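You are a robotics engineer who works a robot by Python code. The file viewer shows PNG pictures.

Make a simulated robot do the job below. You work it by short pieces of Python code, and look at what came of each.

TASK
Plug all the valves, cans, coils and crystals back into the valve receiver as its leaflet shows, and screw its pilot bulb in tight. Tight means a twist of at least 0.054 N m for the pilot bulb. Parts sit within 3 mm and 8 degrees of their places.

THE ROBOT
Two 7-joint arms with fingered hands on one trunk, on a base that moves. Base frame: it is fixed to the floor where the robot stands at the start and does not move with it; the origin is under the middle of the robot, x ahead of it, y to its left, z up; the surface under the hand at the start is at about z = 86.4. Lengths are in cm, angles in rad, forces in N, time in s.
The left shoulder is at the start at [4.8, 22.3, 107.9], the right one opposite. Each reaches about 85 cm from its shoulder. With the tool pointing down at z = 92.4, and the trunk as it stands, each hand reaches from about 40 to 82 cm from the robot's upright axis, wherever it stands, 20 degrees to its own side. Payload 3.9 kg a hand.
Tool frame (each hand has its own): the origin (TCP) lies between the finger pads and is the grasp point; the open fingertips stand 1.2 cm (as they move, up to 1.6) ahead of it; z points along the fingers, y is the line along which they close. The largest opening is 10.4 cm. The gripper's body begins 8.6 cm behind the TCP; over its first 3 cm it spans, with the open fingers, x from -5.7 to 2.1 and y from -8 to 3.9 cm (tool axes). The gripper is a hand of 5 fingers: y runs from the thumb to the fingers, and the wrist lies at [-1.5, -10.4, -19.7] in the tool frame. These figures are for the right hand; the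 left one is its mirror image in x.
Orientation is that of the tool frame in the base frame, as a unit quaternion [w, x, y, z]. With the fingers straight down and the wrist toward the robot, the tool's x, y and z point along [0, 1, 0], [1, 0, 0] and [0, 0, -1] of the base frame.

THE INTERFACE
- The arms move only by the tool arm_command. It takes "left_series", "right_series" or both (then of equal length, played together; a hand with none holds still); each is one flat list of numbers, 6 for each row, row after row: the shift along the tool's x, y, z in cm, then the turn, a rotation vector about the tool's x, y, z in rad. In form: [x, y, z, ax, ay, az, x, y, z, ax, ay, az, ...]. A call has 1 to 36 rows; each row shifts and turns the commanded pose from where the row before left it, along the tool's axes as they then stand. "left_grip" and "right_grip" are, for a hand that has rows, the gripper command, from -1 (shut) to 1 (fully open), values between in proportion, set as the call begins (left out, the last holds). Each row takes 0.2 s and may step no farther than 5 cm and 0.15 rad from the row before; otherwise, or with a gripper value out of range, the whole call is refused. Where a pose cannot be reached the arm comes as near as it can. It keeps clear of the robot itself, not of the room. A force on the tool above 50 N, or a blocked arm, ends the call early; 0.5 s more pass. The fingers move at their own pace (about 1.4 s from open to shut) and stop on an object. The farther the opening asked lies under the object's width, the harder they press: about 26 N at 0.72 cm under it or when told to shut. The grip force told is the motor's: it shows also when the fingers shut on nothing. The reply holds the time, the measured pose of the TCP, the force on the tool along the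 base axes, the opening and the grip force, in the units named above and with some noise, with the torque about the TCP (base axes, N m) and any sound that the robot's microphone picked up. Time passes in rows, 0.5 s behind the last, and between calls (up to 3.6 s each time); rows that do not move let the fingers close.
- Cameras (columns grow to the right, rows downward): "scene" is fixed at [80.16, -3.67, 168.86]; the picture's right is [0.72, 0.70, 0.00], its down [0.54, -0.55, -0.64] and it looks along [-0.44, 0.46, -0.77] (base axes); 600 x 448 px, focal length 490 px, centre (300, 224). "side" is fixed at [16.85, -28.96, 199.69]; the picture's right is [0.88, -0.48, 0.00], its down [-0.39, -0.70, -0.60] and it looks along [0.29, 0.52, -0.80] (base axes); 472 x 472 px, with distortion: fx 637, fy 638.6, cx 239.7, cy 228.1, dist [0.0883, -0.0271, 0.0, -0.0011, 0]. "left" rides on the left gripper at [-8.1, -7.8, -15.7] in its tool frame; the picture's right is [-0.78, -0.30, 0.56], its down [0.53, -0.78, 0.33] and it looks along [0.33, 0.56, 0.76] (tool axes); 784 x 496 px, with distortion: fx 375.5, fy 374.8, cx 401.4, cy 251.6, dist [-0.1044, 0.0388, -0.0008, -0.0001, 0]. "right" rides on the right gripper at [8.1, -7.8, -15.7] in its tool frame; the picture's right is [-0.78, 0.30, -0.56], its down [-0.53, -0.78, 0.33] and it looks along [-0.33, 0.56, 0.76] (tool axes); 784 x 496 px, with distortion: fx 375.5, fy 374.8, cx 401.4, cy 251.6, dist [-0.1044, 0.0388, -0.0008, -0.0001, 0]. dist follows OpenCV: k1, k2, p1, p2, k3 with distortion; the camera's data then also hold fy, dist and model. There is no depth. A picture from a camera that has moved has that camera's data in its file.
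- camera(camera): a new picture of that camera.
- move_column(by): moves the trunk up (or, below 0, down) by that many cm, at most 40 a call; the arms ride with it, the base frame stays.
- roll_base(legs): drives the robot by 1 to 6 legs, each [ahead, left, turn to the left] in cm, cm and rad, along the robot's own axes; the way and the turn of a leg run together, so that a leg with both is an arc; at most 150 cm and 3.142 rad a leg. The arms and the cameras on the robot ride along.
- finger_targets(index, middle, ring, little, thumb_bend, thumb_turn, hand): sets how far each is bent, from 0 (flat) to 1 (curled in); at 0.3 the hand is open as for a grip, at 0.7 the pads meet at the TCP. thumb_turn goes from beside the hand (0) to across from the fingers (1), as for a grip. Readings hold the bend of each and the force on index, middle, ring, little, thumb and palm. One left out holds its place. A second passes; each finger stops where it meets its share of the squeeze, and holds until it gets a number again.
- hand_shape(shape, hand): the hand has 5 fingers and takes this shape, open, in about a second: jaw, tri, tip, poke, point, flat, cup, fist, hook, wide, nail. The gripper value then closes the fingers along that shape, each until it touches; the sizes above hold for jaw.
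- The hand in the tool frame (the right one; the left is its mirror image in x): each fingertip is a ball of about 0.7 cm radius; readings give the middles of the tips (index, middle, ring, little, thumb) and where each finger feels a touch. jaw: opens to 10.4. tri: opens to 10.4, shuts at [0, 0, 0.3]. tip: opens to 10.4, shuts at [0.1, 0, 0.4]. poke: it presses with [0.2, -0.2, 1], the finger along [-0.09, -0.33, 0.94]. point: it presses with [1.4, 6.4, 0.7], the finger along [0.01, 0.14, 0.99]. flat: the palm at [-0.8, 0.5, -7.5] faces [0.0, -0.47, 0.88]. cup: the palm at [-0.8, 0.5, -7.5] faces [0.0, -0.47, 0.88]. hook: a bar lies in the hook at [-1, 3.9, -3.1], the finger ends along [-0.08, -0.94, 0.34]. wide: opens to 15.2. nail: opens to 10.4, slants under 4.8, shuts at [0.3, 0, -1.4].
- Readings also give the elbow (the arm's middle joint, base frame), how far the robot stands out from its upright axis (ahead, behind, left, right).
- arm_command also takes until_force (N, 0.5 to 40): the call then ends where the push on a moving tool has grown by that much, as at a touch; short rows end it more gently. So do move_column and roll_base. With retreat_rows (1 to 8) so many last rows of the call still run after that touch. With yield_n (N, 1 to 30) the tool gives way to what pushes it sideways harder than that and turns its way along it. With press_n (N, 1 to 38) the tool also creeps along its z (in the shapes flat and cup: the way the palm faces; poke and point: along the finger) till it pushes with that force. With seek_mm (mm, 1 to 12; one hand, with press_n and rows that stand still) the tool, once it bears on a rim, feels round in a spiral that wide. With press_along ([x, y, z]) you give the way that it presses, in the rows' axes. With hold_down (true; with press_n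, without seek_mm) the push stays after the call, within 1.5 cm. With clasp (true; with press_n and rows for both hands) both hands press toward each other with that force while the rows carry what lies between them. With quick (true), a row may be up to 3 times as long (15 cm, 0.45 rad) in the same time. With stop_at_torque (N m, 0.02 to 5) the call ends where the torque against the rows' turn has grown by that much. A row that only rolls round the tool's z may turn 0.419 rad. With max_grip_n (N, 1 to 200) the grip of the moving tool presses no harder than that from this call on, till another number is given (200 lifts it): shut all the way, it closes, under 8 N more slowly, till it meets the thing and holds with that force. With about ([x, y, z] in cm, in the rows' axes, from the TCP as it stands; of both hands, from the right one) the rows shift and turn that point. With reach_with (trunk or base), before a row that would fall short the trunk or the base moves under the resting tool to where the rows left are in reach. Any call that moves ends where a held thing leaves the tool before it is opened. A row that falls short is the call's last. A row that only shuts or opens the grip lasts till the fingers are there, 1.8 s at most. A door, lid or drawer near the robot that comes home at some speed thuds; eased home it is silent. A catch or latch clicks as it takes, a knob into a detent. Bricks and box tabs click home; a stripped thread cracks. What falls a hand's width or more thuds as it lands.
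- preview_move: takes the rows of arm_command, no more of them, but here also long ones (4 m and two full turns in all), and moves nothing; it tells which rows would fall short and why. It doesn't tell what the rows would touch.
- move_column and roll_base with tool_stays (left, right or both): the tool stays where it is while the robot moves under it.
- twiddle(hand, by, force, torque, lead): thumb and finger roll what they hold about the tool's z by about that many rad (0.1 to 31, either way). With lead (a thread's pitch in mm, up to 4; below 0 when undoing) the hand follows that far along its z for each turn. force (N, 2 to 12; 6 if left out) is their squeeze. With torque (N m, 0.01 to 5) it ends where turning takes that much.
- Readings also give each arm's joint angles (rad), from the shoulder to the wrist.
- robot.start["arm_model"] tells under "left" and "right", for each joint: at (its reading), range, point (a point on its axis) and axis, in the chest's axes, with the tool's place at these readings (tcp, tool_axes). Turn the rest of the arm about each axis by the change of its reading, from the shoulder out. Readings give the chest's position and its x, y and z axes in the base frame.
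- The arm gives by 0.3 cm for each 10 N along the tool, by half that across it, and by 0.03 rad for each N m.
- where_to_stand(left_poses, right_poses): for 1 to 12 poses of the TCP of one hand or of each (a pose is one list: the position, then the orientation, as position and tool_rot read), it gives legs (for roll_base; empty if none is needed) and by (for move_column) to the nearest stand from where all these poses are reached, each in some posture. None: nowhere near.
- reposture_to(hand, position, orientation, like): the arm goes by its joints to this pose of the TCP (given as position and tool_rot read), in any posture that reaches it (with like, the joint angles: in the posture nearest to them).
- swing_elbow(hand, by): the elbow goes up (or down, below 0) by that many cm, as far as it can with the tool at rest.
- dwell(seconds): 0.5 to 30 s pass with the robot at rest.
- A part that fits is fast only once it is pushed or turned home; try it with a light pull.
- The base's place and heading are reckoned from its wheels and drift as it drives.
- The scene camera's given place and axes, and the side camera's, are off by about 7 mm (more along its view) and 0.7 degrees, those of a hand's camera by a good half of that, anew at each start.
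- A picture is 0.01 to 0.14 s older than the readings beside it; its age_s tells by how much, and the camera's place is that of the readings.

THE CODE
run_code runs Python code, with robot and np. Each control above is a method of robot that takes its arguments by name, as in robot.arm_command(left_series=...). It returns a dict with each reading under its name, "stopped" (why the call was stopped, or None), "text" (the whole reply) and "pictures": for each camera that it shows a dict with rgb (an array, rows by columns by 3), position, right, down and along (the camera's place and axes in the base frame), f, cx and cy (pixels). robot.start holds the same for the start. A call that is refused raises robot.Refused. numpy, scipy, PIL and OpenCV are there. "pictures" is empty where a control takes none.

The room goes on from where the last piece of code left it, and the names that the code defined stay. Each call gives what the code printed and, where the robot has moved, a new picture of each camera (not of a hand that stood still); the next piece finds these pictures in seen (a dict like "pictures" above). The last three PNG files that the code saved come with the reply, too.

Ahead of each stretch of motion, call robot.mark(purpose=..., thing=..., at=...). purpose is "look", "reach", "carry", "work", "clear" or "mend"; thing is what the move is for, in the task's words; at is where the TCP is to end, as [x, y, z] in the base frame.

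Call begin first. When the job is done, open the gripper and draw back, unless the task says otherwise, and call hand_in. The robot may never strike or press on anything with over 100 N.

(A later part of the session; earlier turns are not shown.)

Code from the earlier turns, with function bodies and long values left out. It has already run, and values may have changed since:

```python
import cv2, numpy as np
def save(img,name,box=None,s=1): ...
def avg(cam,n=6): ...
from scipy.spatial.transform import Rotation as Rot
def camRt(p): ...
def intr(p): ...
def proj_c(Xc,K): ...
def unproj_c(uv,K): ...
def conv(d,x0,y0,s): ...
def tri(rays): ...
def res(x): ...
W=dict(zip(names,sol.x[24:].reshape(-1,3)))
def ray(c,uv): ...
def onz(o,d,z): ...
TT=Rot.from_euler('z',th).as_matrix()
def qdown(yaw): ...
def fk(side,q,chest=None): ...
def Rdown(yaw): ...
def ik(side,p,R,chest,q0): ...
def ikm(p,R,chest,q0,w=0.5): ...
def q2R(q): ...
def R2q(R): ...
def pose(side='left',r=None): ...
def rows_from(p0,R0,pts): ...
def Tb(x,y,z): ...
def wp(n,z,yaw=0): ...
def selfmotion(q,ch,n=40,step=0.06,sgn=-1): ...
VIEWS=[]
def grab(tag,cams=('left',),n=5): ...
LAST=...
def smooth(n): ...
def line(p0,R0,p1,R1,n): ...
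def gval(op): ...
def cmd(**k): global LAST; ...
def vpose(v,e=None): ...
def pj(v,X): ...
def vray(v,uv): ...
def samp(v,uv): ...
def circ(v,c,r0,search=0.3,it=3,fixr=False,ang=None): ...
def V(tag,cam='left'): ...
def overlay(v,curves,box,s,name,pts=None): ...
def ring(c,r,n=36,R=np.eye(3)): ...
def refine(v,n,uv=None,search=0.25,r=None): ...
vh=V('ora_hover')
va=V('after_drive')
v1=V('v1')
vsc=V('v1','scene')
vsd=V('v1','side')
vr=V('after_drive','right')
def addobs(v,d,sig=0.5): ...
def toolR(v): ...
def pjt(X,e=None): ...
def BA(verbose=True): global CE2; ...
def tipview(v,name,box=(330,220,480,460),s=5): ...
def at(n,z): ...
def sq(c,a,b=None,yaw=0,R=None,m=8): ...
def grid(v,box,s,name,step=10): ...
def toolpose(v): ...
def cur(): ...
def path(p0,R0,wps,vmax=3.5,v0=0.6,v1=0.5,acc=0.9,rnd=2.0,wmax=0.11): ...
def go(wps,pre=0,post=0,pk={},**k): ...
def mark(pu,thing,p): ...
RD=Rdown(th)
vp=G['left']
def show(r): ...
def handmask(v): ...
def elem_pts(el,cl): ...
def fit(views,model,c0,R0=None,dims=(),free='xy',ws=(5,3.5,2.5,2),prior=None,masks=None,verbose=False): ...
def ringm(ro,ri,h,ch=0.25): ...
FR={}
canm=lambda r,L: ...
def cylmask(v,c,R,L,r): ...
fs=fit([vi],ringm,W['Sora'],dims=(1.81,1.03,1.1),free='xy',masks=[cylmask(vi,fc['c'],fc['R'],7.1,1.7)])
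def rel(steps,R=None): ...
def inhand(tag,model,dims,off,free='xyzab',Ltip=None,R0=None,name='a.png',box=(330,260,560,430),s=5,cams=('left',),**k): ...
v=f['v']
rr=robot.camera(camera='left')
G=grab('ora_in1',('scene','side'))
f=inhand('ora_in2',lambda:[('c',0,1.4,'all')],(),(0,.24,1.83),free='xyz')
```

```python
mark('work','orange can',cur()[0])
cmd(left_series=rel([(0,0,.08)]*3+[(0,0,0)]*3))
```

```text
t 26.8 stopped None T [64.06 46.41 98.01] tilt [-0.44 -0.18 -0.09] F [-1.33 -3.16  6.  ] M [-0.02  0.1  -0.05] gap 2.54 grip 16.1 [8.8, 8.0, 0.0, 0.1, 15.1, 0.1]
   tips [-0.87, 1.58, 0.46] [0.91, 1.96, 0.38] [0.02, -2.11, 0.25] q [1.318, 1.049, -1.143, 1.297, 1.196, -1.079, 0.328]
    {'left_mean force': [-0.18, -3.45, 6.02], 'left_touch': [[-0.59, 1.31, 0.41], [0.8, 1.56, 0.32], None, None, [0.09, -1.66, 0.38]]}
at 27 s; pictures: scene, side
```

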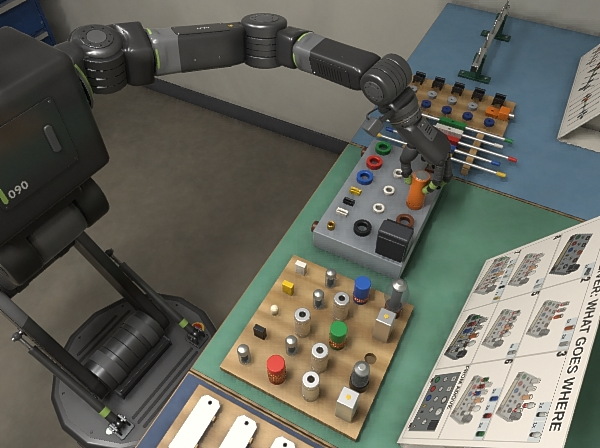

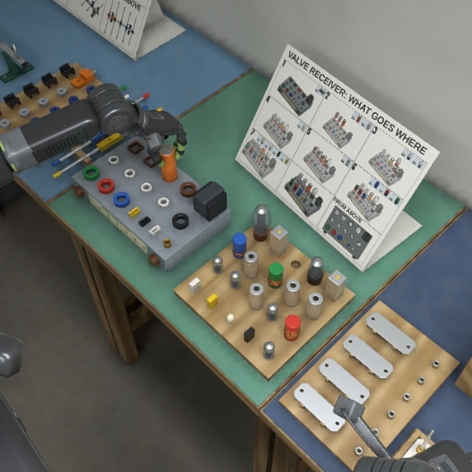

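```python
cmd(left_series=rel([(0,0,.09)]*4+[(0,0,0)]*3))
```

```text
t 28.3 stopped None T [64.05 46.42 98.05] tilt [-0.27 -0.21 -0.16] F [-0.45 -2.99  1.5 ] M [ 0.01  0.06 -0.05] gap 2.51 grip 15.7 [8.7, 8.5, 0.0, 0.0, 14.6, 0.0]
   tips [-0.87, 1.58, 0.46] [0.91, 1.96, 0.38] [0.02, -2.11, 0.25] q [1.318, 1.051, -1.143, 1.302, 1.194, -1.082, 0.33]
    {'left_mean force': [1.31, -3.05, 1.56], 'left_touch': [[-0.66, 1.33, 0.4], [0.79, 1.56, 0.28], None, None, [0.1, -1.53, 0.34]]}
at 28 s; pictures: scene, side
```

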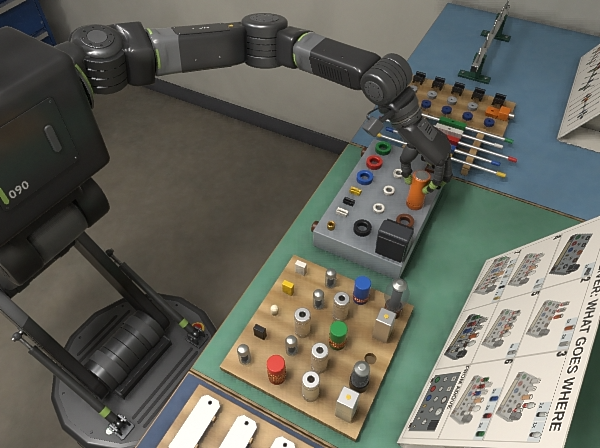

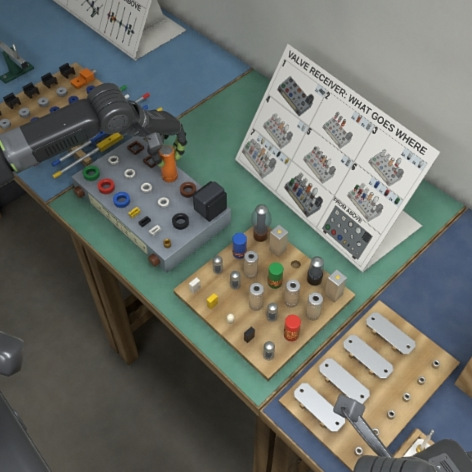

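```python
cmd(left_series=rel([(0,0,.12)]*3+[(0,0,0)]*3))
```

```text
t 29.6 stopped None T [64.03 46.29 98.21] tilt [-0.3   0.21 -0.16] F [ 1.02 -4.04 -3.7 ] M [-0.04  0.05 -0.05] gap 2.49 grip 16.3 [9.0, 8.2, 0.0, 0.0, 13.9, 0.1]
   tips [-0.87, 1.58, 0.46] [0.91, 1.96, 0.38] [0.02, -2.11, 0.25] q [1.321, 1.051, -1.141, 1.302, 1.196, -1.089, 0.328]
    {'left_mean force': [1.49, -3.95, -4.08], 'left_touch': [[-0.49, 1.29, 0.44], [0.87, 1.63, 0.3], None, None, [0.07, -1.6, 0.28]]}
at 30 s; pictures: scene, side
```

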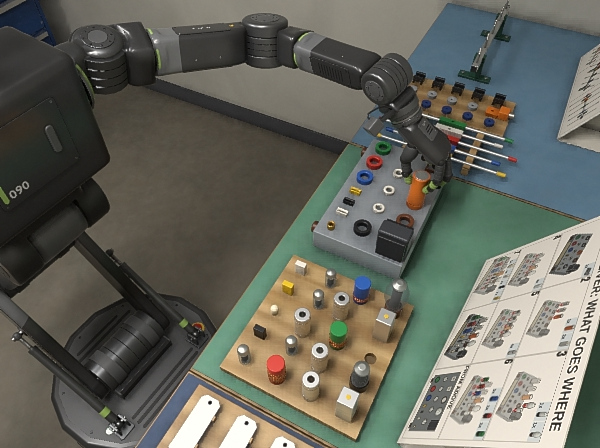

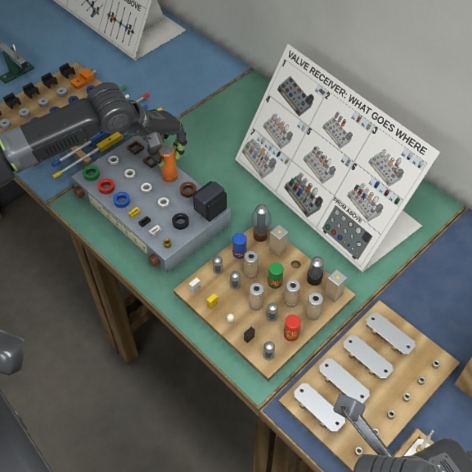

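```python
RCMD=Rot.from_rotvec(TT@np.radians([-0.16,0,-0.09])).as_matrix()@RD
LOG=[]
def cmd(quiet=False,**k):
    global LAST,RCMD,FRESH
    r=robot.arm_command(**k);LAST=r;FRESH=None
    rows=np.array(k.get('left_series',[])).reshape(-1,6);n=len(rows)
    if r['stopped'] and 'row' in r['stopped']:
        try: n=int(r['stopped'].split('row')[1].split()[0].strip(':,'))
        except Exception: pass
    for row in rows[:n]: RCMD=RCMD@Rot.from_rotvec(row[3:]).as_matrix()
    LOG.append((k,{a:b for a,b in r.items() if a!='pictures'}));show(r);return r
def cur():
    p,R=pose()
    p2=toolpose(robot.camera(camera='left')['pictures']['left'])[1]
    return (p+p2)/2,RCMD
def release(thing,op,up,pre=2,side=(0,0)):
    p0,R0=cur();tg=p0+Tb(side[0],side[1],up);mark('clear',thing,tg)
    wp_=[(tg,R0)] if side==(0,0) else [(p0+Tb(0,0,up*.7),R0),(tg,R0)]
    return go(wp_,pre=pre,left_grip=gval(op),pk=dict(vmax=2.5,v0=0.5,v1=1.0))
W['Sora']=fs['c'].copy()
boxm=lambda a,L:[('box',-L,0,a,a)]
for n,vs in (('if2',[vp,vh,v1,va]),('if1',[v1,va,vr])):
    g=fit(vs,boxm,W[n],dims=(1.35,6.4),free='xyzc01');print(n,g['c']@TT,W[n]@TT,np.degrees(g['x'][5]),g['dims'],g['med']);FR[n]=g
overlay(vp,FR['if2']['pts'][:1],(520,150,680,310),6,'b.png')
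release('orange can',5.2,5.5)
G=grab('ora_done',('left','scene','side'))
```

```text
if2 [68.64  1.92 94.13] [68.74  1.85 94.09] 0.20811043501985077 [1.32 6.4 ] 0.20453748837369828
Traceback (most recent call last):
  File "code37", line 24, in <module>
    g=fit(vs,boxm,W[n],dims=(1.35,6.4),free='xyzc01');print(n,g['c']@TT,W[n]@TT,np.degrees(g['x'][5]),g['dims'],g['med']);FR[n]=g
  File "code28", line 81, in fit
    so=least_squares(f,x[idx],loss='cauchy',f_scale=0.5 if w<3 else 1.0,diff_step=None);x[idx]=so.x
  File "code28", line 78, in f
    out.append((((proj_c((P-t)@R,intr(v))-E)*nn).sum(1)*wt)[ok])
                  ~~~~~~~~~~~~~~~~~~~~~~~^~
ValueError: operands could not be broadcast together with shapes (132,2) (128,2)
at 30 s; pictures: none, as the robot has not moved
```

```python
_ep=elem_pts
def elem_pts(el,cl):
    if el[0]!='box': return _ep(el,cl)
    _,z0,z1,a,b=el[:5];inner=el[5] if len(el)>5 else False
    C=np.array([[a,b],[-a,b],[-a,-b],[a,-b]]);N=np.array([[0,1],[-1,0],[0,-1],[1,0]]);P=[];Tn=[];ok=[]
    vis=[(cl[:2]-C[i])@N[i]>0 for i in range(4)]
    for i in range(4):
        A,B=C[i],C[(i+1)%4]
        for s in np.linspace(.16,.84,9):
            q=A+(B-A)*s
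            P.append([*q,z1]);Tn.append([*(B-A),0]);ok.append((not vis[i]) or inner)
            P.append([*q,z0]);Tn.append([*(B-A),0]);ok.append(vis[i])
        for z in np.linspace(z0+.12*(z1-z0),z1-.12*(z1-z0),10):
            P.append([*(A-np.sign(A)*0.03),z]);Tn.append([0,0,1]);ok.append(vis[i]!=vis[i-1] and z1-z0>1.5)
    return np.array(P,float),np.array(Tn,float),np.array(ok)
boxm=lambda a,L,d=0.1:[('box',-L,-d,a,a),('c',0,0.405,'all',24)]
for n,vs in (('if2',[vp,vh,v1,va]),('if1',[v1,va,vr])):
    g=fit(vs,boxm,W[n],dims=(1.33,6.4,0.1),free='xyzc012');print(n,g['c']@TT,W[n]@TT,np.degrees(g['x'][5]),g['dims'],g['med']);FR[n]=g
overlay(vp,FR['if2']['pts'][:1],(520,150,680,310),6,'b.png')
release('orange can',5.2,5.5)
G=grab('ora_done',('left','scene','side'))
```

```text
if2 [68.68  1.9  94.2 ] [68.74  1.85 94.09] 0.6704129948481516 [1.35 6.48 0.2 ] 0.3357019479792068
if1 [68.73 17.46 94.17] [68.76 17.46 94.12] 0.4237694072360513 [1.38 6.42 0.15] 0.16982998925940798
t 33.9 stopped None T [ 64.12  46.52 103.78] tilt [-0.11 -0.23  0.32] F [-0.35 -0.84  0.  ] M [0.   0.   0.01] gap 5.19 grip 0.1 [0.1, 0.0, 0.0, 0.0, 0.0, 0.1]
   tips [-0.89, 3.26, 0.41] [0.99, 3.21, 0.36] [-0.02, -3.44, 0.27] q [1.415, 1.037, -1.101, 1.295, 1.197, -1.216, 0.312]
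   rows 6 err [0.13 0.08 0.1 ]
at 34 s; pictures: scene, left, side, b.png
```

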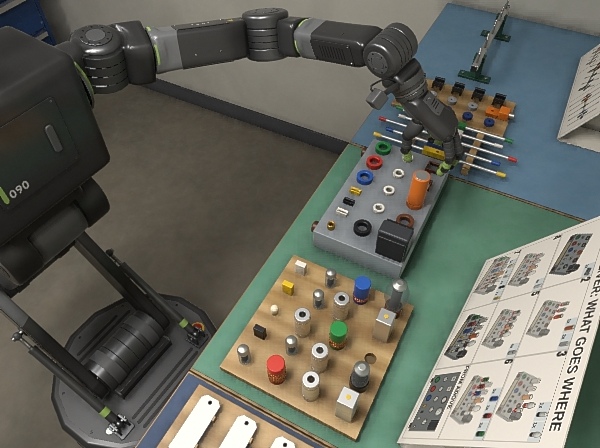

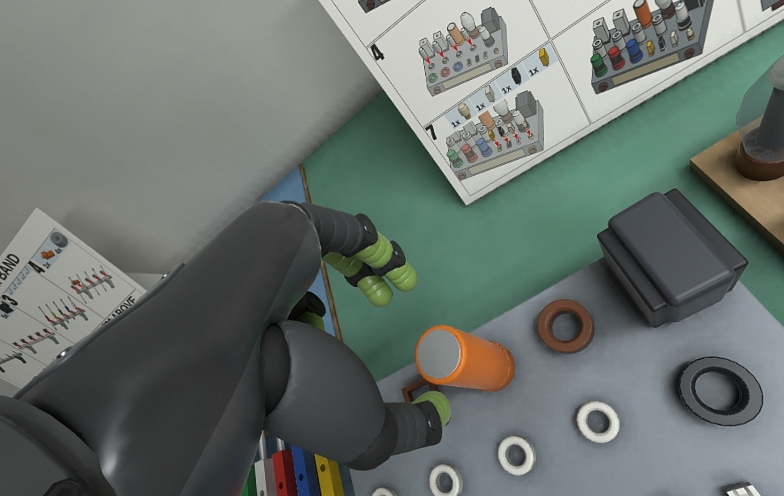

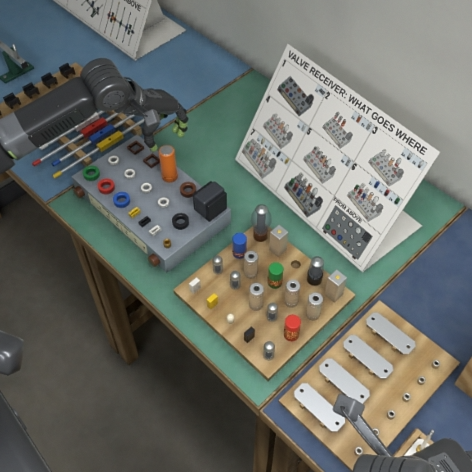

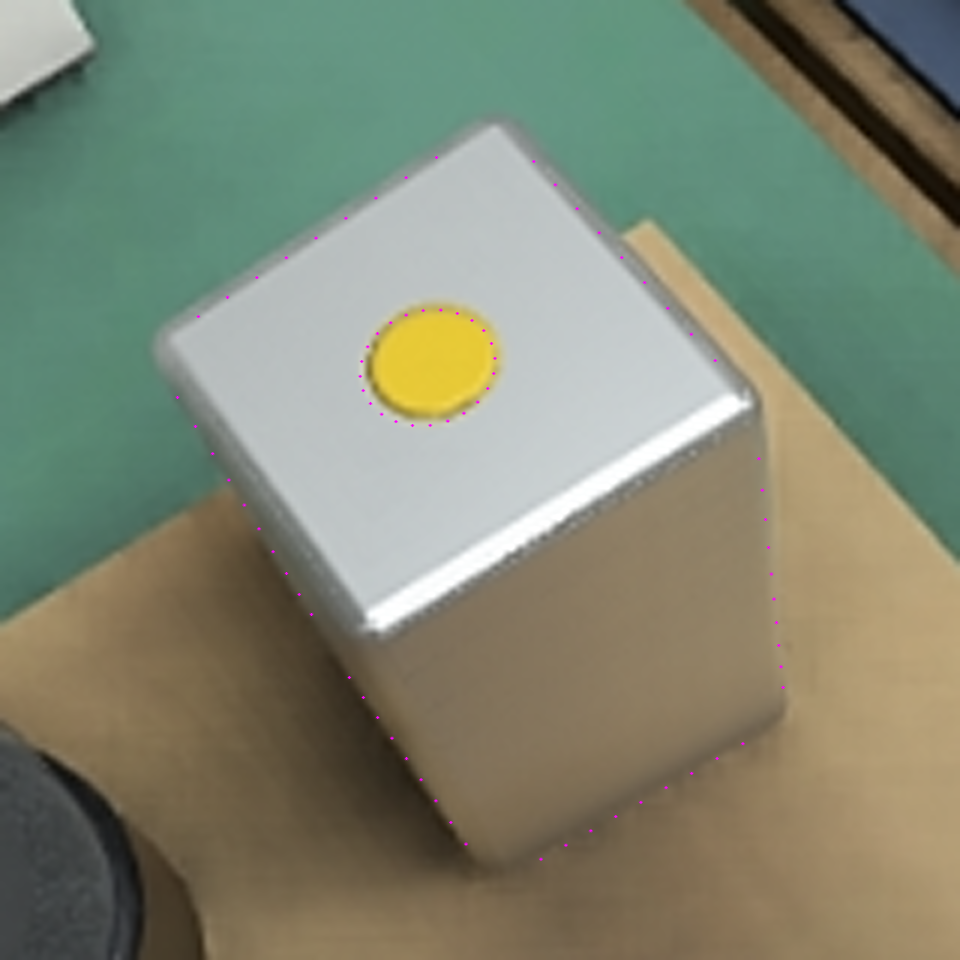

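```python
vd=G['left'];g=fit([vd],lambda:[('c',0,1.4,'all')],at('Sora',99.8),free='xyz');print('orange top',g['c']@TT)
hv=at('if2',96.6)+Tb(0.3,0,0)
mark('reach','square can',at('if2',92.6))
go([(at('if2',102.5)+Tb(0.3,3,0),RD),(hv,RD)],left_grip=gval(4.3),pk=dict(vmax=4.2,v0=1.2,rnd=4))
G=grab('if2_hover',('left','scene','side'));v=G['left']
c,r_,e=refine(v,'if2',search=0.25);print((c-W['if2'])@TT,r_)
overlay(v,[ring(W['if2'],.4),sq(W['if2'],1.4),ring(W['shD'],1.4)],(300,220,640,496),4,'a.png')
```

```text
orange top [63.95 46.6  99.89]
t 38.0 stopped None T [69.2   1.88 96.58] tilt [-0.11 -0.23  0.32] F [-0.29  0.08  0.7 ] M [-0.03 -0.03 -0.01] gap 4.15 grip 0.1 [0.0, 0.0, 0.1, 0.1, 0.0, 0.0]
   tips [-0.76, 2.83, 0.46] [0.94, 2.88, 0.35] [-0.02, -2.88, 0.28] q [1.468, 0.007, -1.316, 0.777, 0.799, -1.22, 0.904]
   rows 15 err [0.16 0.03 0.01]
[-0.04 -0.02  0.  ] 0.39931013995605263
at 38 s; pictures: scene, left, side, a.png
```

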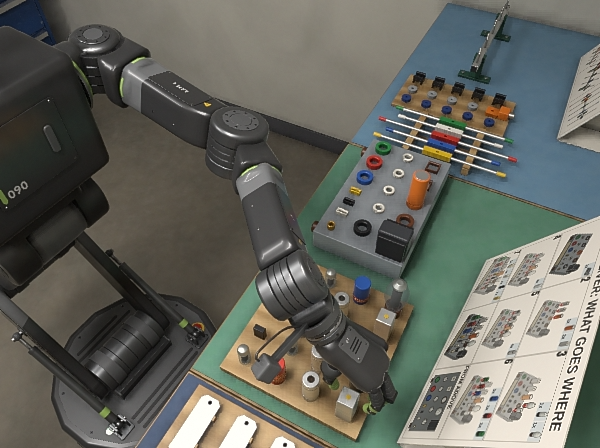

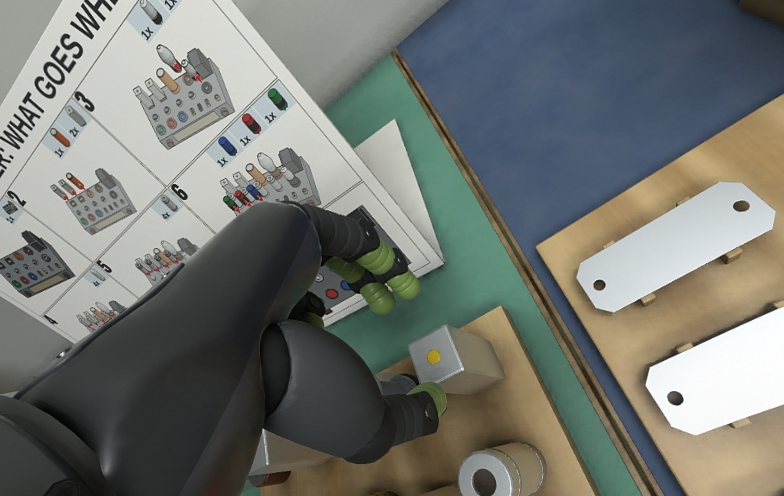

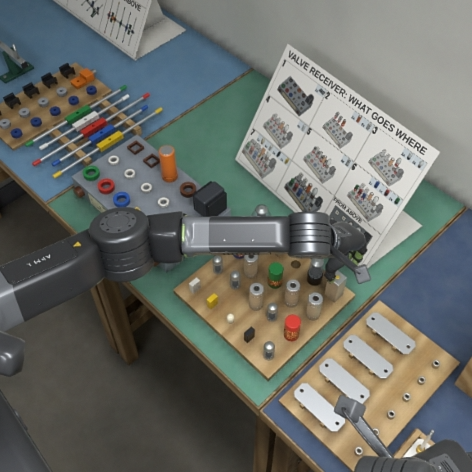

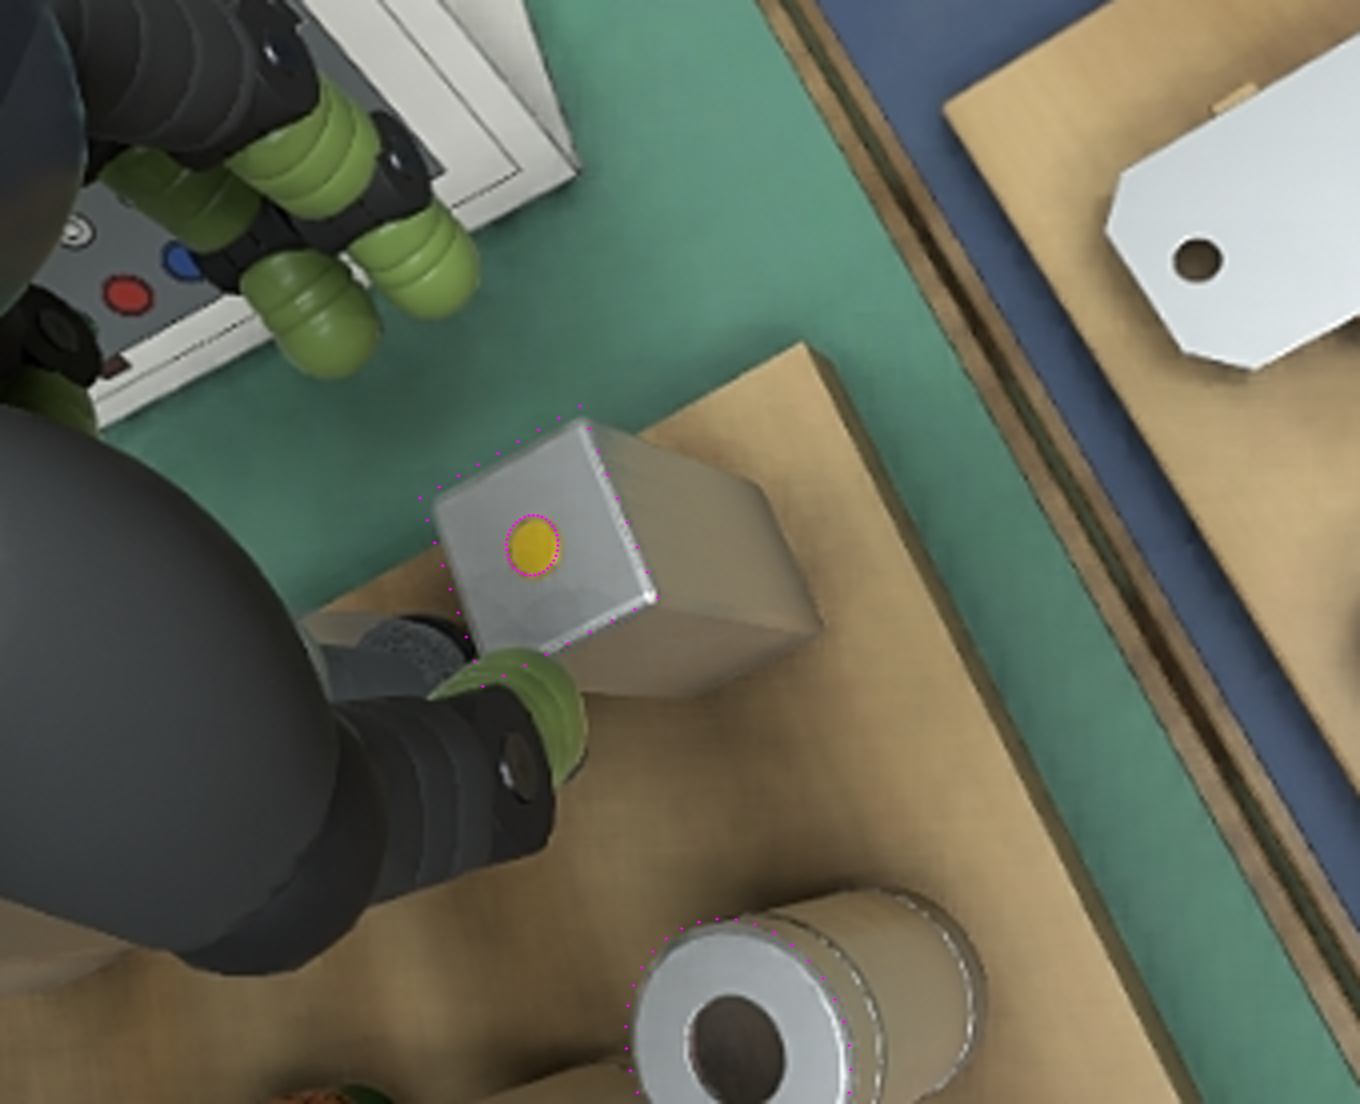

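```python
def inview(v,c): # shift that takes the tool from where this view was taken to c
    return c-toolpose(v)[1]
tg=np.array([c[0],c[1],92.6])+Tb(0.2,0,0)
mark('reach','square can',tg)
p0,_=cur();go([(p0+inview(v,tg),RCMD)],pk=dict(vmax=1.6))
G=grab('if2_pre',('left',));v=G['left'];c,r_,e=refine(v,'if2',search=0.25);print((c-toolpose(v)[1])@TT)
overlay(v,[ring(c,.4),sq(c,1.3),ring(W['shD'],1.35)],(300,220,640,496),4,'a.png')
```

```text
t 39.2 stopped None T [68.98  1.74 92.65] tilt [-0.11 -0.23  0.32] F [-0.45  0.23  0.  ] M [-0.01  0.01  0.  ] gap 4.15 grip 0.1 [0.1, 0.0, 0.0, 0.0, 0.0, 0.1]
   tips [-0.76, 2.83, 0.46] [0.94, 2.88, 0.35] [-0.02, -2.88, 0.28] q [1.401, 0.003, -1.332, 0.771, 0.754, -1.168, 0.934]
   rows 4 err [ 0.02 -0.09  0.02]
[-0.25  0.03  1.56]
at 39 s; pictures: scene, left, side, a.png
```

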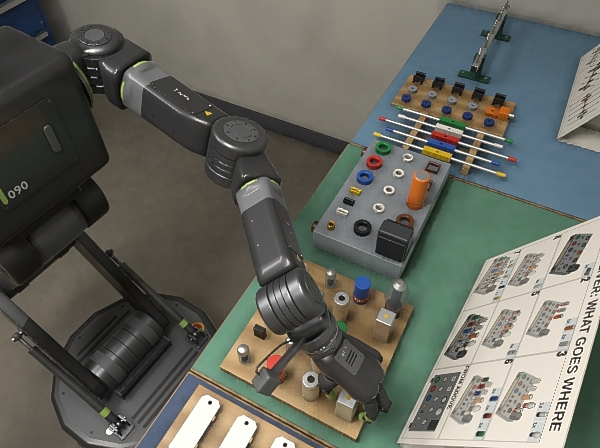

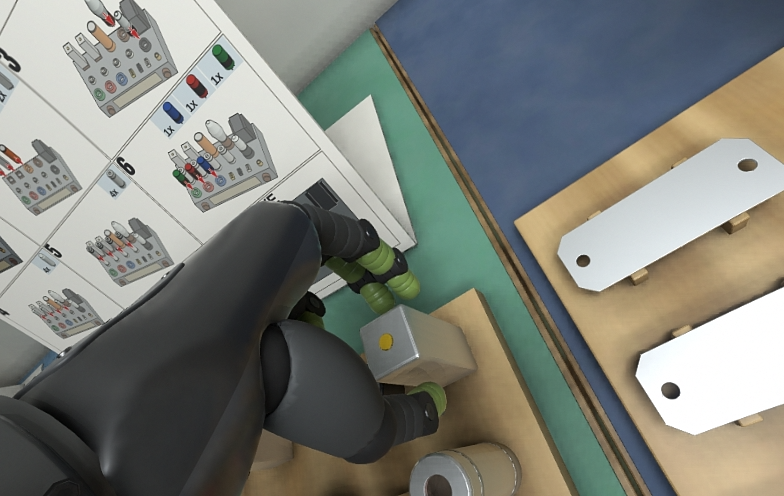

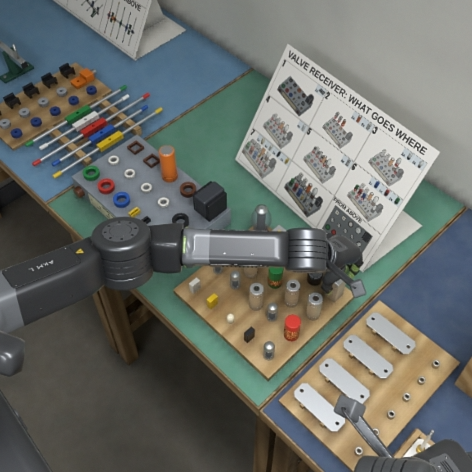

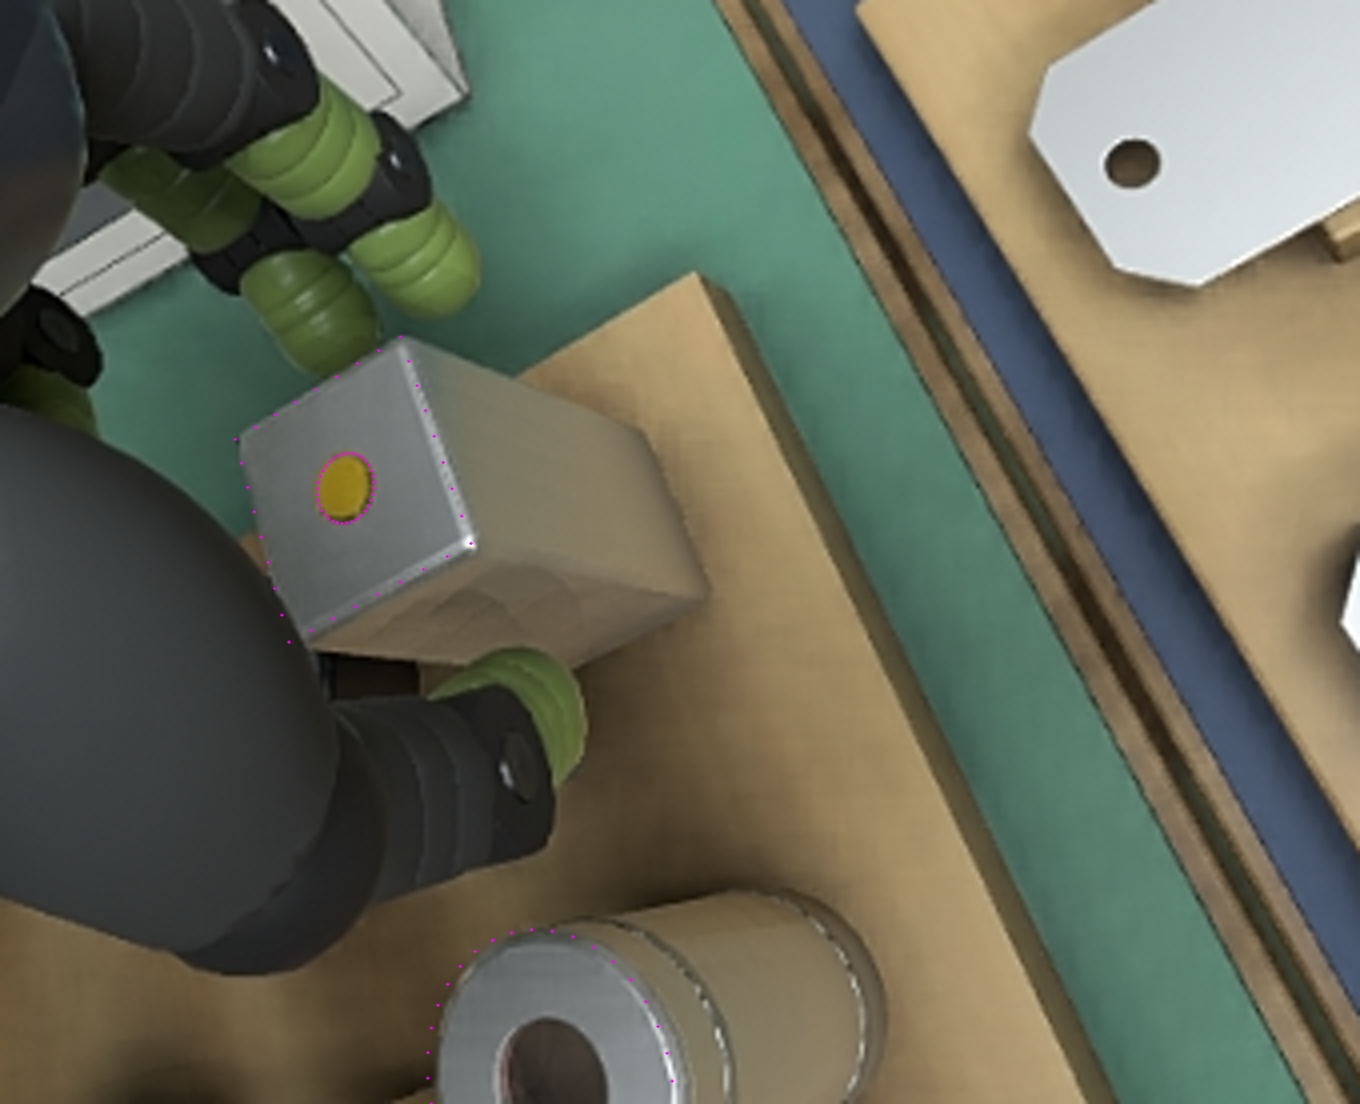

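```python
def grip(thing,shift=(0,0,0),F=16,nf=(0,1,4)):
    mark('reach',thing,cur()[0]+Tb(*shift))
    rows=rel([shift]) if np.linalg.norm(shift)>0.03 else []
    if rows: rows+= [0.]*6*4
    else: rows=[0.]*6
    r=cmd(left_series=rows,left_grip=-1,max_grip_n=F)
    ff=r['left_finger forces'];return all(ff[i]>1.0 for i in nf)
ok=grip('square can',(-0.2,0.03,0));print(ok)
f=inhand('if2_shut',boxm,(1.3,6.45,0.1),(0,0,1.55),free='xyc')
if ok:
    p0,_=cur();hv=at('Sq2',99.9)
    mark('carry','square can',hv)
    go([(np.array([p0[0],p0[1],107.6]),RD),(at('Sq2',107.6),RD),(hv,RD)],pk=dict(vmax=4,v0=0.3,acc=0.6,rnd=[5,2.5]))
    G=grab('if2_ins',('left','scene','side'))
    save(G['left']['rgb'],'a.png',(330,250,680,496),4)
```

```text
t 40.7 stopped None T [68.7   1.73 92.49] tilt [-0.11 -0.23  0.32] F [ 0.4  -0.43 -0.2 ] M [ 0.01 -0.03  0.01] gap 2.28 grip 16.4 [8.2, 6.2, 0.0, 0.1, 14.3, 0.0]
   tips [-0.82, 1.69, 0.38] [0.89, 1.71, 0.31] [0.08, -1.93, 0.33] q [1.398, 0.012, -1.332, 0.794, 0.75, -1.175, 0.946]
    {'left_mean force': [0.3, 0.1, 0.16], 'left_touch': [[-0.76, 1.31, 0.48], [0.88, 1.38, 0.21], None, None, [0.1, -1.5, 0.25]]}
True
if2_shut top [68.55  1.8  94.1 ] rel tool [-0.09  0.    1.55] tilt [ 0.    0.   -0.61] med 0.61 n 68 
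t 46.9 stopped None T [ 63.94  53.09 100.05] tilt [-0.11 -0.23  0.32] F [ 0.12  0.07 -0.5 ] M [ 0.03 -0.02  0.  ] gap 2.17 grip 16.0 [8.6, 6.2, 0.1, 0.0, 14.8, 0.0]
   tips [-0.91, 1.66, 0.41] [0.82, 1.79, 0.39] [0.08, -1.93, 0.33] q [1.337, 1.084, -1.077, 1.15, 1.278, -1.105, 0.119]
    {'left_touch': [[-0.83, 1.3, 0.36], [0.94, 1.36, 0.4], None, None, [0.02, -1.5, 0.27]]}
   rows 24 err [-0.1   0.02  0.17]
at 47 s; pictures: scene, left, side, a.png
```

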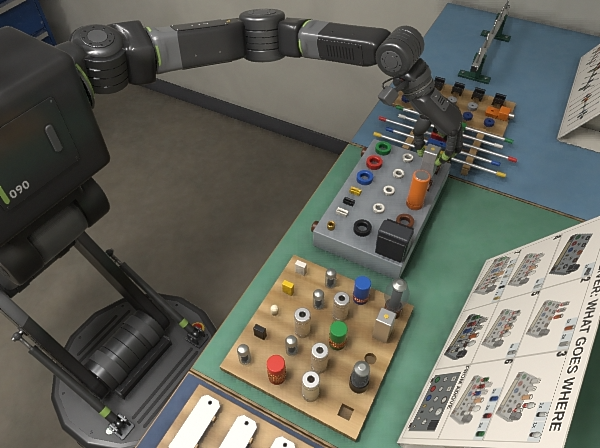

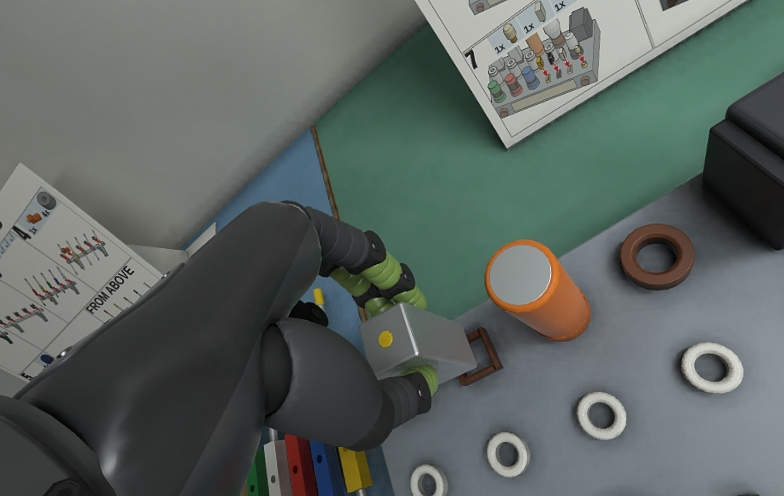

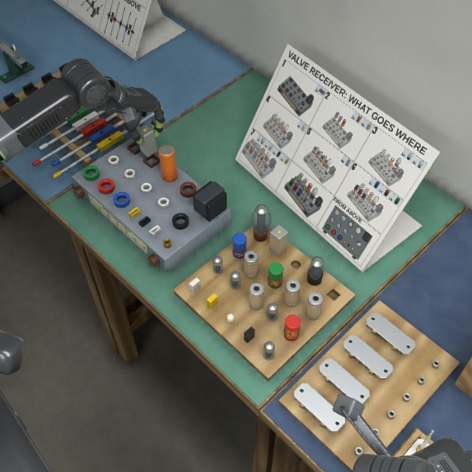

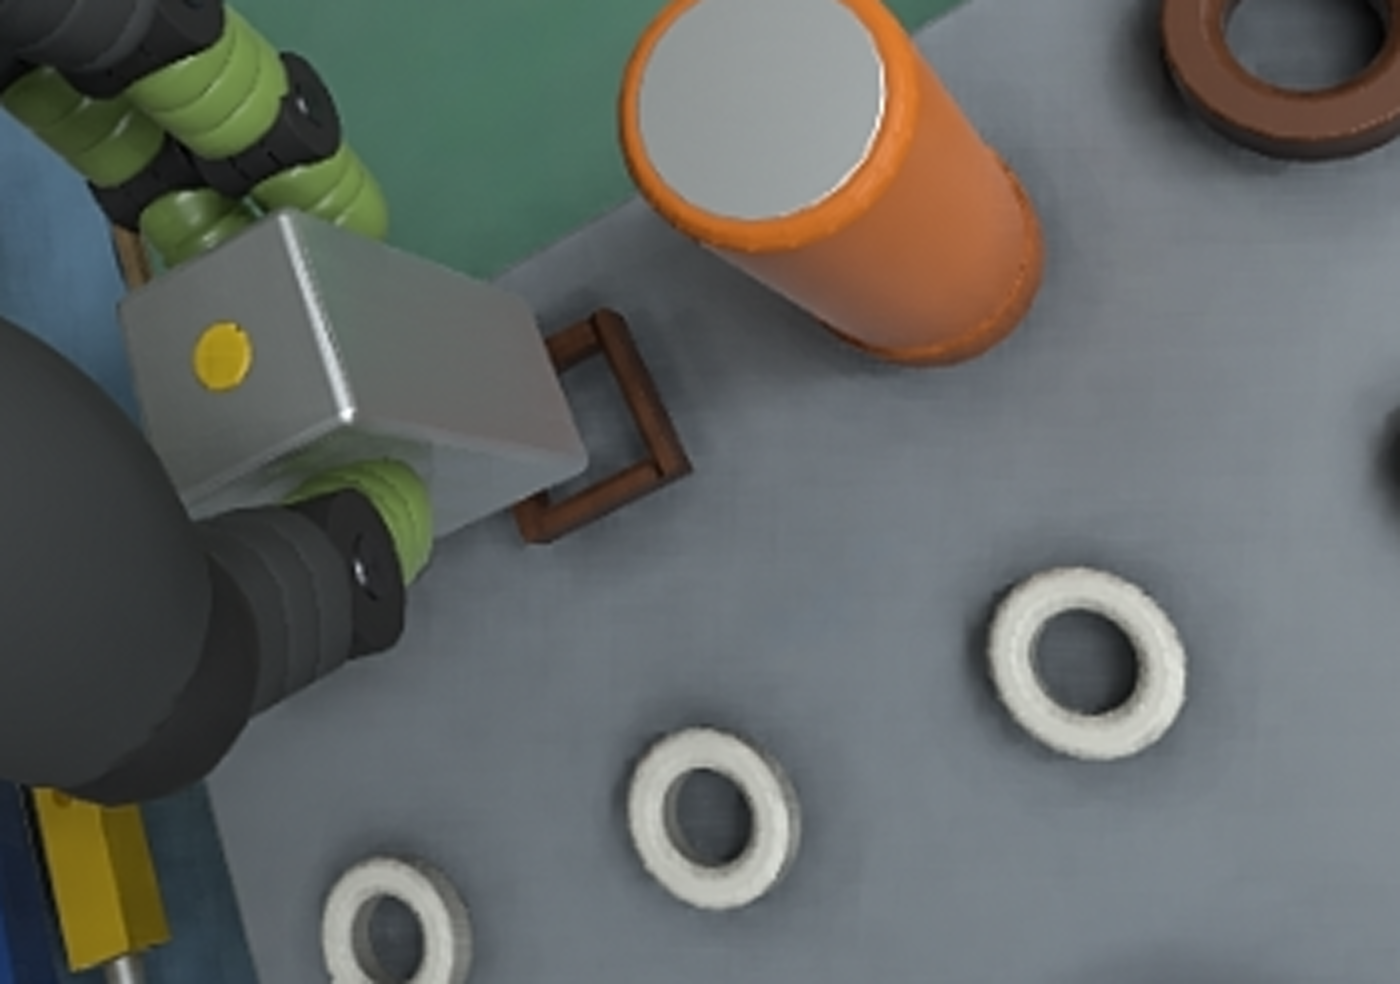

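```python
RCMD=pose()[1]
_ep2=elem_pts
def elem_pts(el,cl):
    if el[0]!='inbox': return _ep2(el,cl)
    _,z0,z1,a,b=el
    C=np.array([[a,b],[-a,b],[-a,-b],[a,-b]]);N=np.array([[0,1],[-1,0],[0,-1],[1,0]]);P=[];Tn=[]
    for i in range(4):
        A,B=C[i],C[(i+1)%4];near=(cl[:2]-A)@N[i]>0
        for s in np.linspace(.2,.8,8): P.append([*(A+(B-A)*s),z1 if near else z0]);Tn.append([*(B-A),0])
    return np.array(P,float),np.array(Tn,float),np.ones(len(P),bool)
def boxmask(v,c,R,L,a,b=None):
    m=np.zeros(v['rgb'].shape[:2],np.uint8)
    P=np.concatenate([sq([0,0,0],a,b,R=np.eye(3),m=1),sq([0,0,-L],a,b,R=np.eye(3),m=1)])@R.T+c
    cv2.fillConvexPoly(m,cv2.convexHull(pj(v,P).round().astype(np.int32)),1);return cv2.dilate(m,np.ones((5,5),np.uint8))
v=G['left'];Rt,pt=toolpose(v)
for fr in ('xyabc','xyzabc01'):
    fc=fit([v],boxm,pt+Tb(-.08,0,1.55),dims=(1.3,6.45,0.1),free=fr,prior={'0':.05,'1':.2,'z':.1})
    print((fc['c']-pt)@TT,np.degrees(fc['x'][3:6]),fc['dims'],fc['med'],(fc['c']-7.5*fc['R'][:,2])@TT)
sqm=lambda a,i,h:[('box',-h,0,a,a),('inbox',-h,-0.15,i,i)]
CZ=91.35
vsq=[V('ora_hover','scene'),V('v1','side'),V('ora_ins','side')]
fs=fit([v],sqm,at('Sq2',CZ+.6),dims=(1.45,1.1,.6),free='xyc01',masks=[boxmask(v,fc['c'],fc['R'],6.45,1.3)]);print(fs['c']@TT,np.degrees(fs['x'][5]),fs['dims'],fs['med'])
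for n in ('Sq1','Sq2'):
    g=fit([vsc,V('v1','side')],sqm,at(n,CZ+.6),dims=(1.45,1.1,.6),free='xyzc01');print(n,g['c']@TT,np.degrees(g['x'][5]),g['dims'],g['med'])
overlay(v,fc['pts']+fs['pts'],(345,285,525,405),7.5,'a.png')
g=fit([v],ringm,FR['Sbrn']['c'],dims=(1.81,1.03,1.1),free='xy');print('brown off',(g['c']-FR['Sbrn']['c'])@TT)
```

```text
[-0.07  0.03  1.55] [-1.12  0.2  -2.9 ] [1.3  6.45 0.1 ] 0.25904378750449464 [63.74 52.87 94.14]
[0.14 0.32 1.06] [-1.18 -0.15 -3.11] [1.41 6.49 0.1 ] 0.1355858054630676 [63.99 53.16 93.65]
[64.04 52.87 91.95] -0.11931441364552517 [1.47 1.03 0.6 ] 0.04164912566367157
Sq1 [64.01 58.9  91.9 ] 0.019019521222332216 [1.41 1.06 0.6 ] 0.09843147597207691
Sq2 [64.03 53.04 91.94] -0.5648085414854093 [1.4  1.05 0.6 ] 0.09288075507902413
brown off [ 0.01 -0.22  0.  ]
at 47 s; pictures: a.png
```

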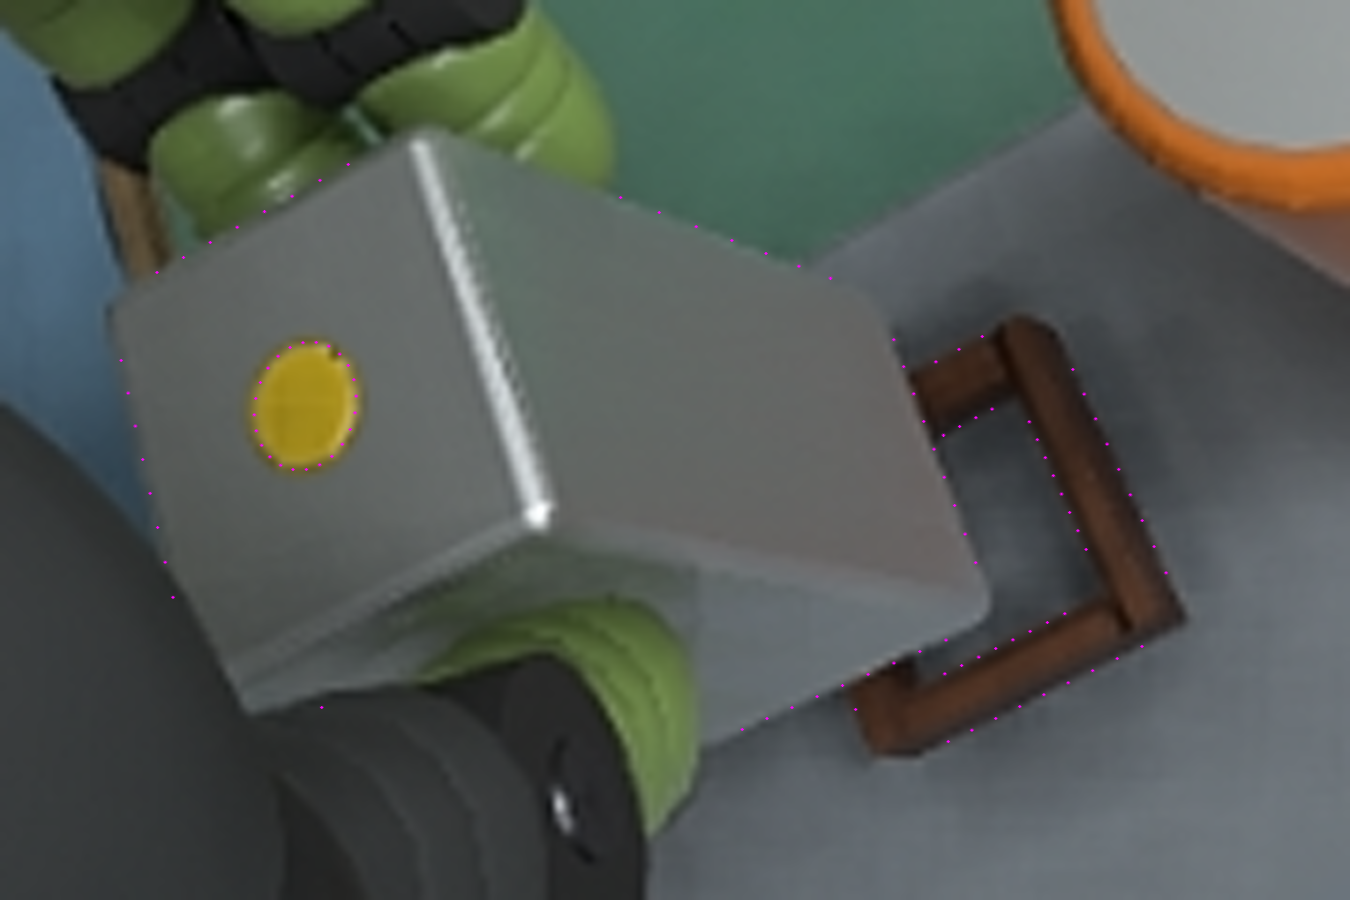

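```python
whm=lambda ro,ri,d0,d1:[('c',-d0,ro,'all'),('c',-d1,ri,'all')]
cv_=[V('ora_ins'),V('ora_in2'),V('ora_done'),V('if2_ins')]
for u in cv_:
    g=fit([u],whm,W['Sw4'],dims=(1.17,.72,.08,.2),free='xy01');print(u['tag'],g['c']@TT,g['dims'],g['med'])
LM={'Sbrn':(ringm,(1.81,1.03,1.1)),'Sblk':(ringm,(1.81,1.03,1.1)),'Sblu':(ringm,(1.81,1.03,1.1)),'Sred':(ringm,(1.81,1.03,1.1)),'Sgrn':(ringm,(1.81,1.03,1.1)),'Tora':(lambda:[('c',0,1.4,'all')],())}
for n in ['Sw1','Sw2','Sw3','Sw4']: LM[n]=(whm,(1.19,.72,.08,.2))
W['Tora']=np.array([W['Sora'][0],W['Sora'][1],99.85])
def lmobs(v,names,verbose=False,sig=0.3,masks=None):
    for n in names:
        uv=pj(v,W[n]);H,Wd=v['rgb'].shape[:2]
        if not(8<uv[0]<Wd-8 and 8<uv[1]<H-8) or handmask(v)[int(uv[1]),int(uv[0])]: continue
        g=fit([v],LM[n][0],W[n],dims=LM[n][1],free='xy',ws=(5,3,2),masks=masks)
        if verbose: print(v['tag'],n,(g['c']-W[n])@TT,'%.2f'%g['med'],g['n'])
        if g['med']<0.45 and g['n']>30: v.setdefault('obs',{})[n]=(pj(v,g['c']),sig)
for u in cv_: lmobs(u,['Sbrn','Sblk','Sw2','Sw3','Sw4']+(['Tora'] if u['tag']!='ora_ins' and u['tag']!='ora_in2' else []),True)
lmobs(v1,['Sbrn','Sblk','Sw4']);lmobs(va,['Sbrn','Sblk','Sw4','Sw3'])
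for cam,u in (('scene',vsc),('side',vsd)):
    w=V('if2_ins',cam);keep=w.pop('obs',None);lmobs(w,['Tora','Sw4','Sw3','Sw2','Sblu','Sred','Sgrn','Sbrn','Sblk']+(['Sw1'] if cam=='scene' else []),False,0.25)
    for n,o in w.pop('obs').items():
        if not(cam=='scene' and n=='Sbrn'): u['obs'][n]=o
nm=BA()
for n in nm:
    if n[0] in 'STc': print(n,W[n]@TT)
```

```text
ora_ins [57.85 41.69 92.2 ] [1.2  0.68 0.08 0.2 ] 0.24351581105864517
ora_in2 [57.8  41.75 92.2 ] [1.21 0.68 0.08 0.2 ] 0.2329040788037751
ora_done [57.84 41.61 92.2 ] [1.21 0.67 0.08 0.2 ] 0.13326797741608362
if2_ins [57.83 41.53 92.2 ] [1.21 0.68 0.08 0.2 ] 0.13146989224827224
ora_ins Sbrn [-0.01 -0.04  0.  ] 0.14 89
ora_ins Sblk [-0.03 -0.02  0.  ] 0.23 85
ora_ins Sw2 [-0.    0.01  0.  ] 0.47 64
ora_ins Sw3 [-0.03 -0.01  0.  ] 0.28 98
ora_ins Sw4 [-0.03 -0.02  0.  ] 0.34 98
ora_in2 Sbrn [-0.04  0.02  0.  ] 0.16 89
ora_in2 Sblk [-0.08  0.03  0.  ] 0.26 80
ora_in2 Sw3 [-0.08  0.07  0.  ] 0.41 98
ora_in2 Sw4 [-0.08  0.05  0.  ] 0.42 98
ora_done Sbrn [-0.   -0.13  0.  ] 0.23 89
ora_done Sblk [-0.04 -0.11  0.  ] 0.17 88
ora_done Sw2 [ 0.03 -0.05  0.  ] 0.40 76
ora_done Sw3 [-0.02 -0.07  0.  ] 0.30 98
ora_done Sw4 [-0.04 -0.09  0.  ] 0.42 98
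ora_done Tora [-0.05 -0.14  0.  ] 0.12 50
if2_ins Sbrn [-0.   -0.25  0.  ] 0.28 91
if2_ins Sw2 [-0.01 -0.14  0.  ] 0.43 98
if2_ins Sw3 [-0.06 -0.16  0.  ] 0.46 98
if2_ins Sw4 [-0.06 -0.16  0.  ] 0.48 97
if2_ins Tora [-0.04 -0.21  0.  ] 0.12 50
left [-0.13  0.17  0.15] [-0.08 -0.9   0.61]
right [-0.19 -0.19  0.12] [ 0.05 -0.05 -0.07]
scene [ 0.16 -0.2   0.31] [-0.39  0.04  0.6 ]
side [-0.1  -0.14 -0.17] [-0.19 -0.12 -0.4 ]
after_drive left rms 0.55 [-0.01  0.06  0.04] [ 0.05 -0.02  0.02]
after_drive right rms 0.43
v1 left rms 0.71 [-0.    0.02 -0.03] [ 0.01  0.04 -0.01]
v1 scene rms 0.74
v1 side rms 0.58
ora_hover left rms 0.21 [-0.02 -0.03  0.02] [-0.03  0.04  0.01]
start left rms 0.47 [-0.01  0.02  0.19] [ 0.18 -0.23 -0.08]
ora_pre left rms 0.16 [0.   0.02 0.  ] [ 0.06 -0.01 -0.01]
ora_ins left rms 0.20 [0.01 0.01 0.  ] [-0.   -0.03 -0.05]
ora_in2 left rms 0.13 [ 0.04  0.03 -0.02] [ 0.05 -0.07 -0.01]
ora_done left rms 0.47 [-0.03 -0.02 -0.05] [-0.05  0.02  0.02]
if2_hover left rms 0.01 [-0.  0. -0.] [ 0.  0. -0.]
if2_pre left rms 0.10 [ 0.02 -0.02  0.01] [-0.04 -0.04  0.01]
if2_ins left rms 0.19 [-0.02 -0.06  0.04] [-0.05  0.04  0.04]
Sblk [57.   35.01 92.7 ]
Sblu [51.82 48.46 92.67]
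Sbrn [64.02 40.4  92.68]
Sbulb [51.21 32.63 92.58]
Sgrn [51.83 59.33 92.6 ]
Sora [64.02 46.6  92.59]
Sred [51.83 53.9  92.61]
Sw2 [57.91 53.23 92.28]
Sw3 [57.9  47.39 92.31]
Sw4 [57.89 41.58 92.32]
Sxb [51.61 40.42 92.3 ]
Sxw [51.59 37.05 92.42]
Sxy [51.65 43.88 92.33]
Tora [ 63.98  46.58 100.06]
cFR [67.2  30.31 91.43]
cNL [48.63 62.21 91.28]
cNR [48.38 30.27 91.44]
at 47 s; pictures: none, as the robot has not moved
```

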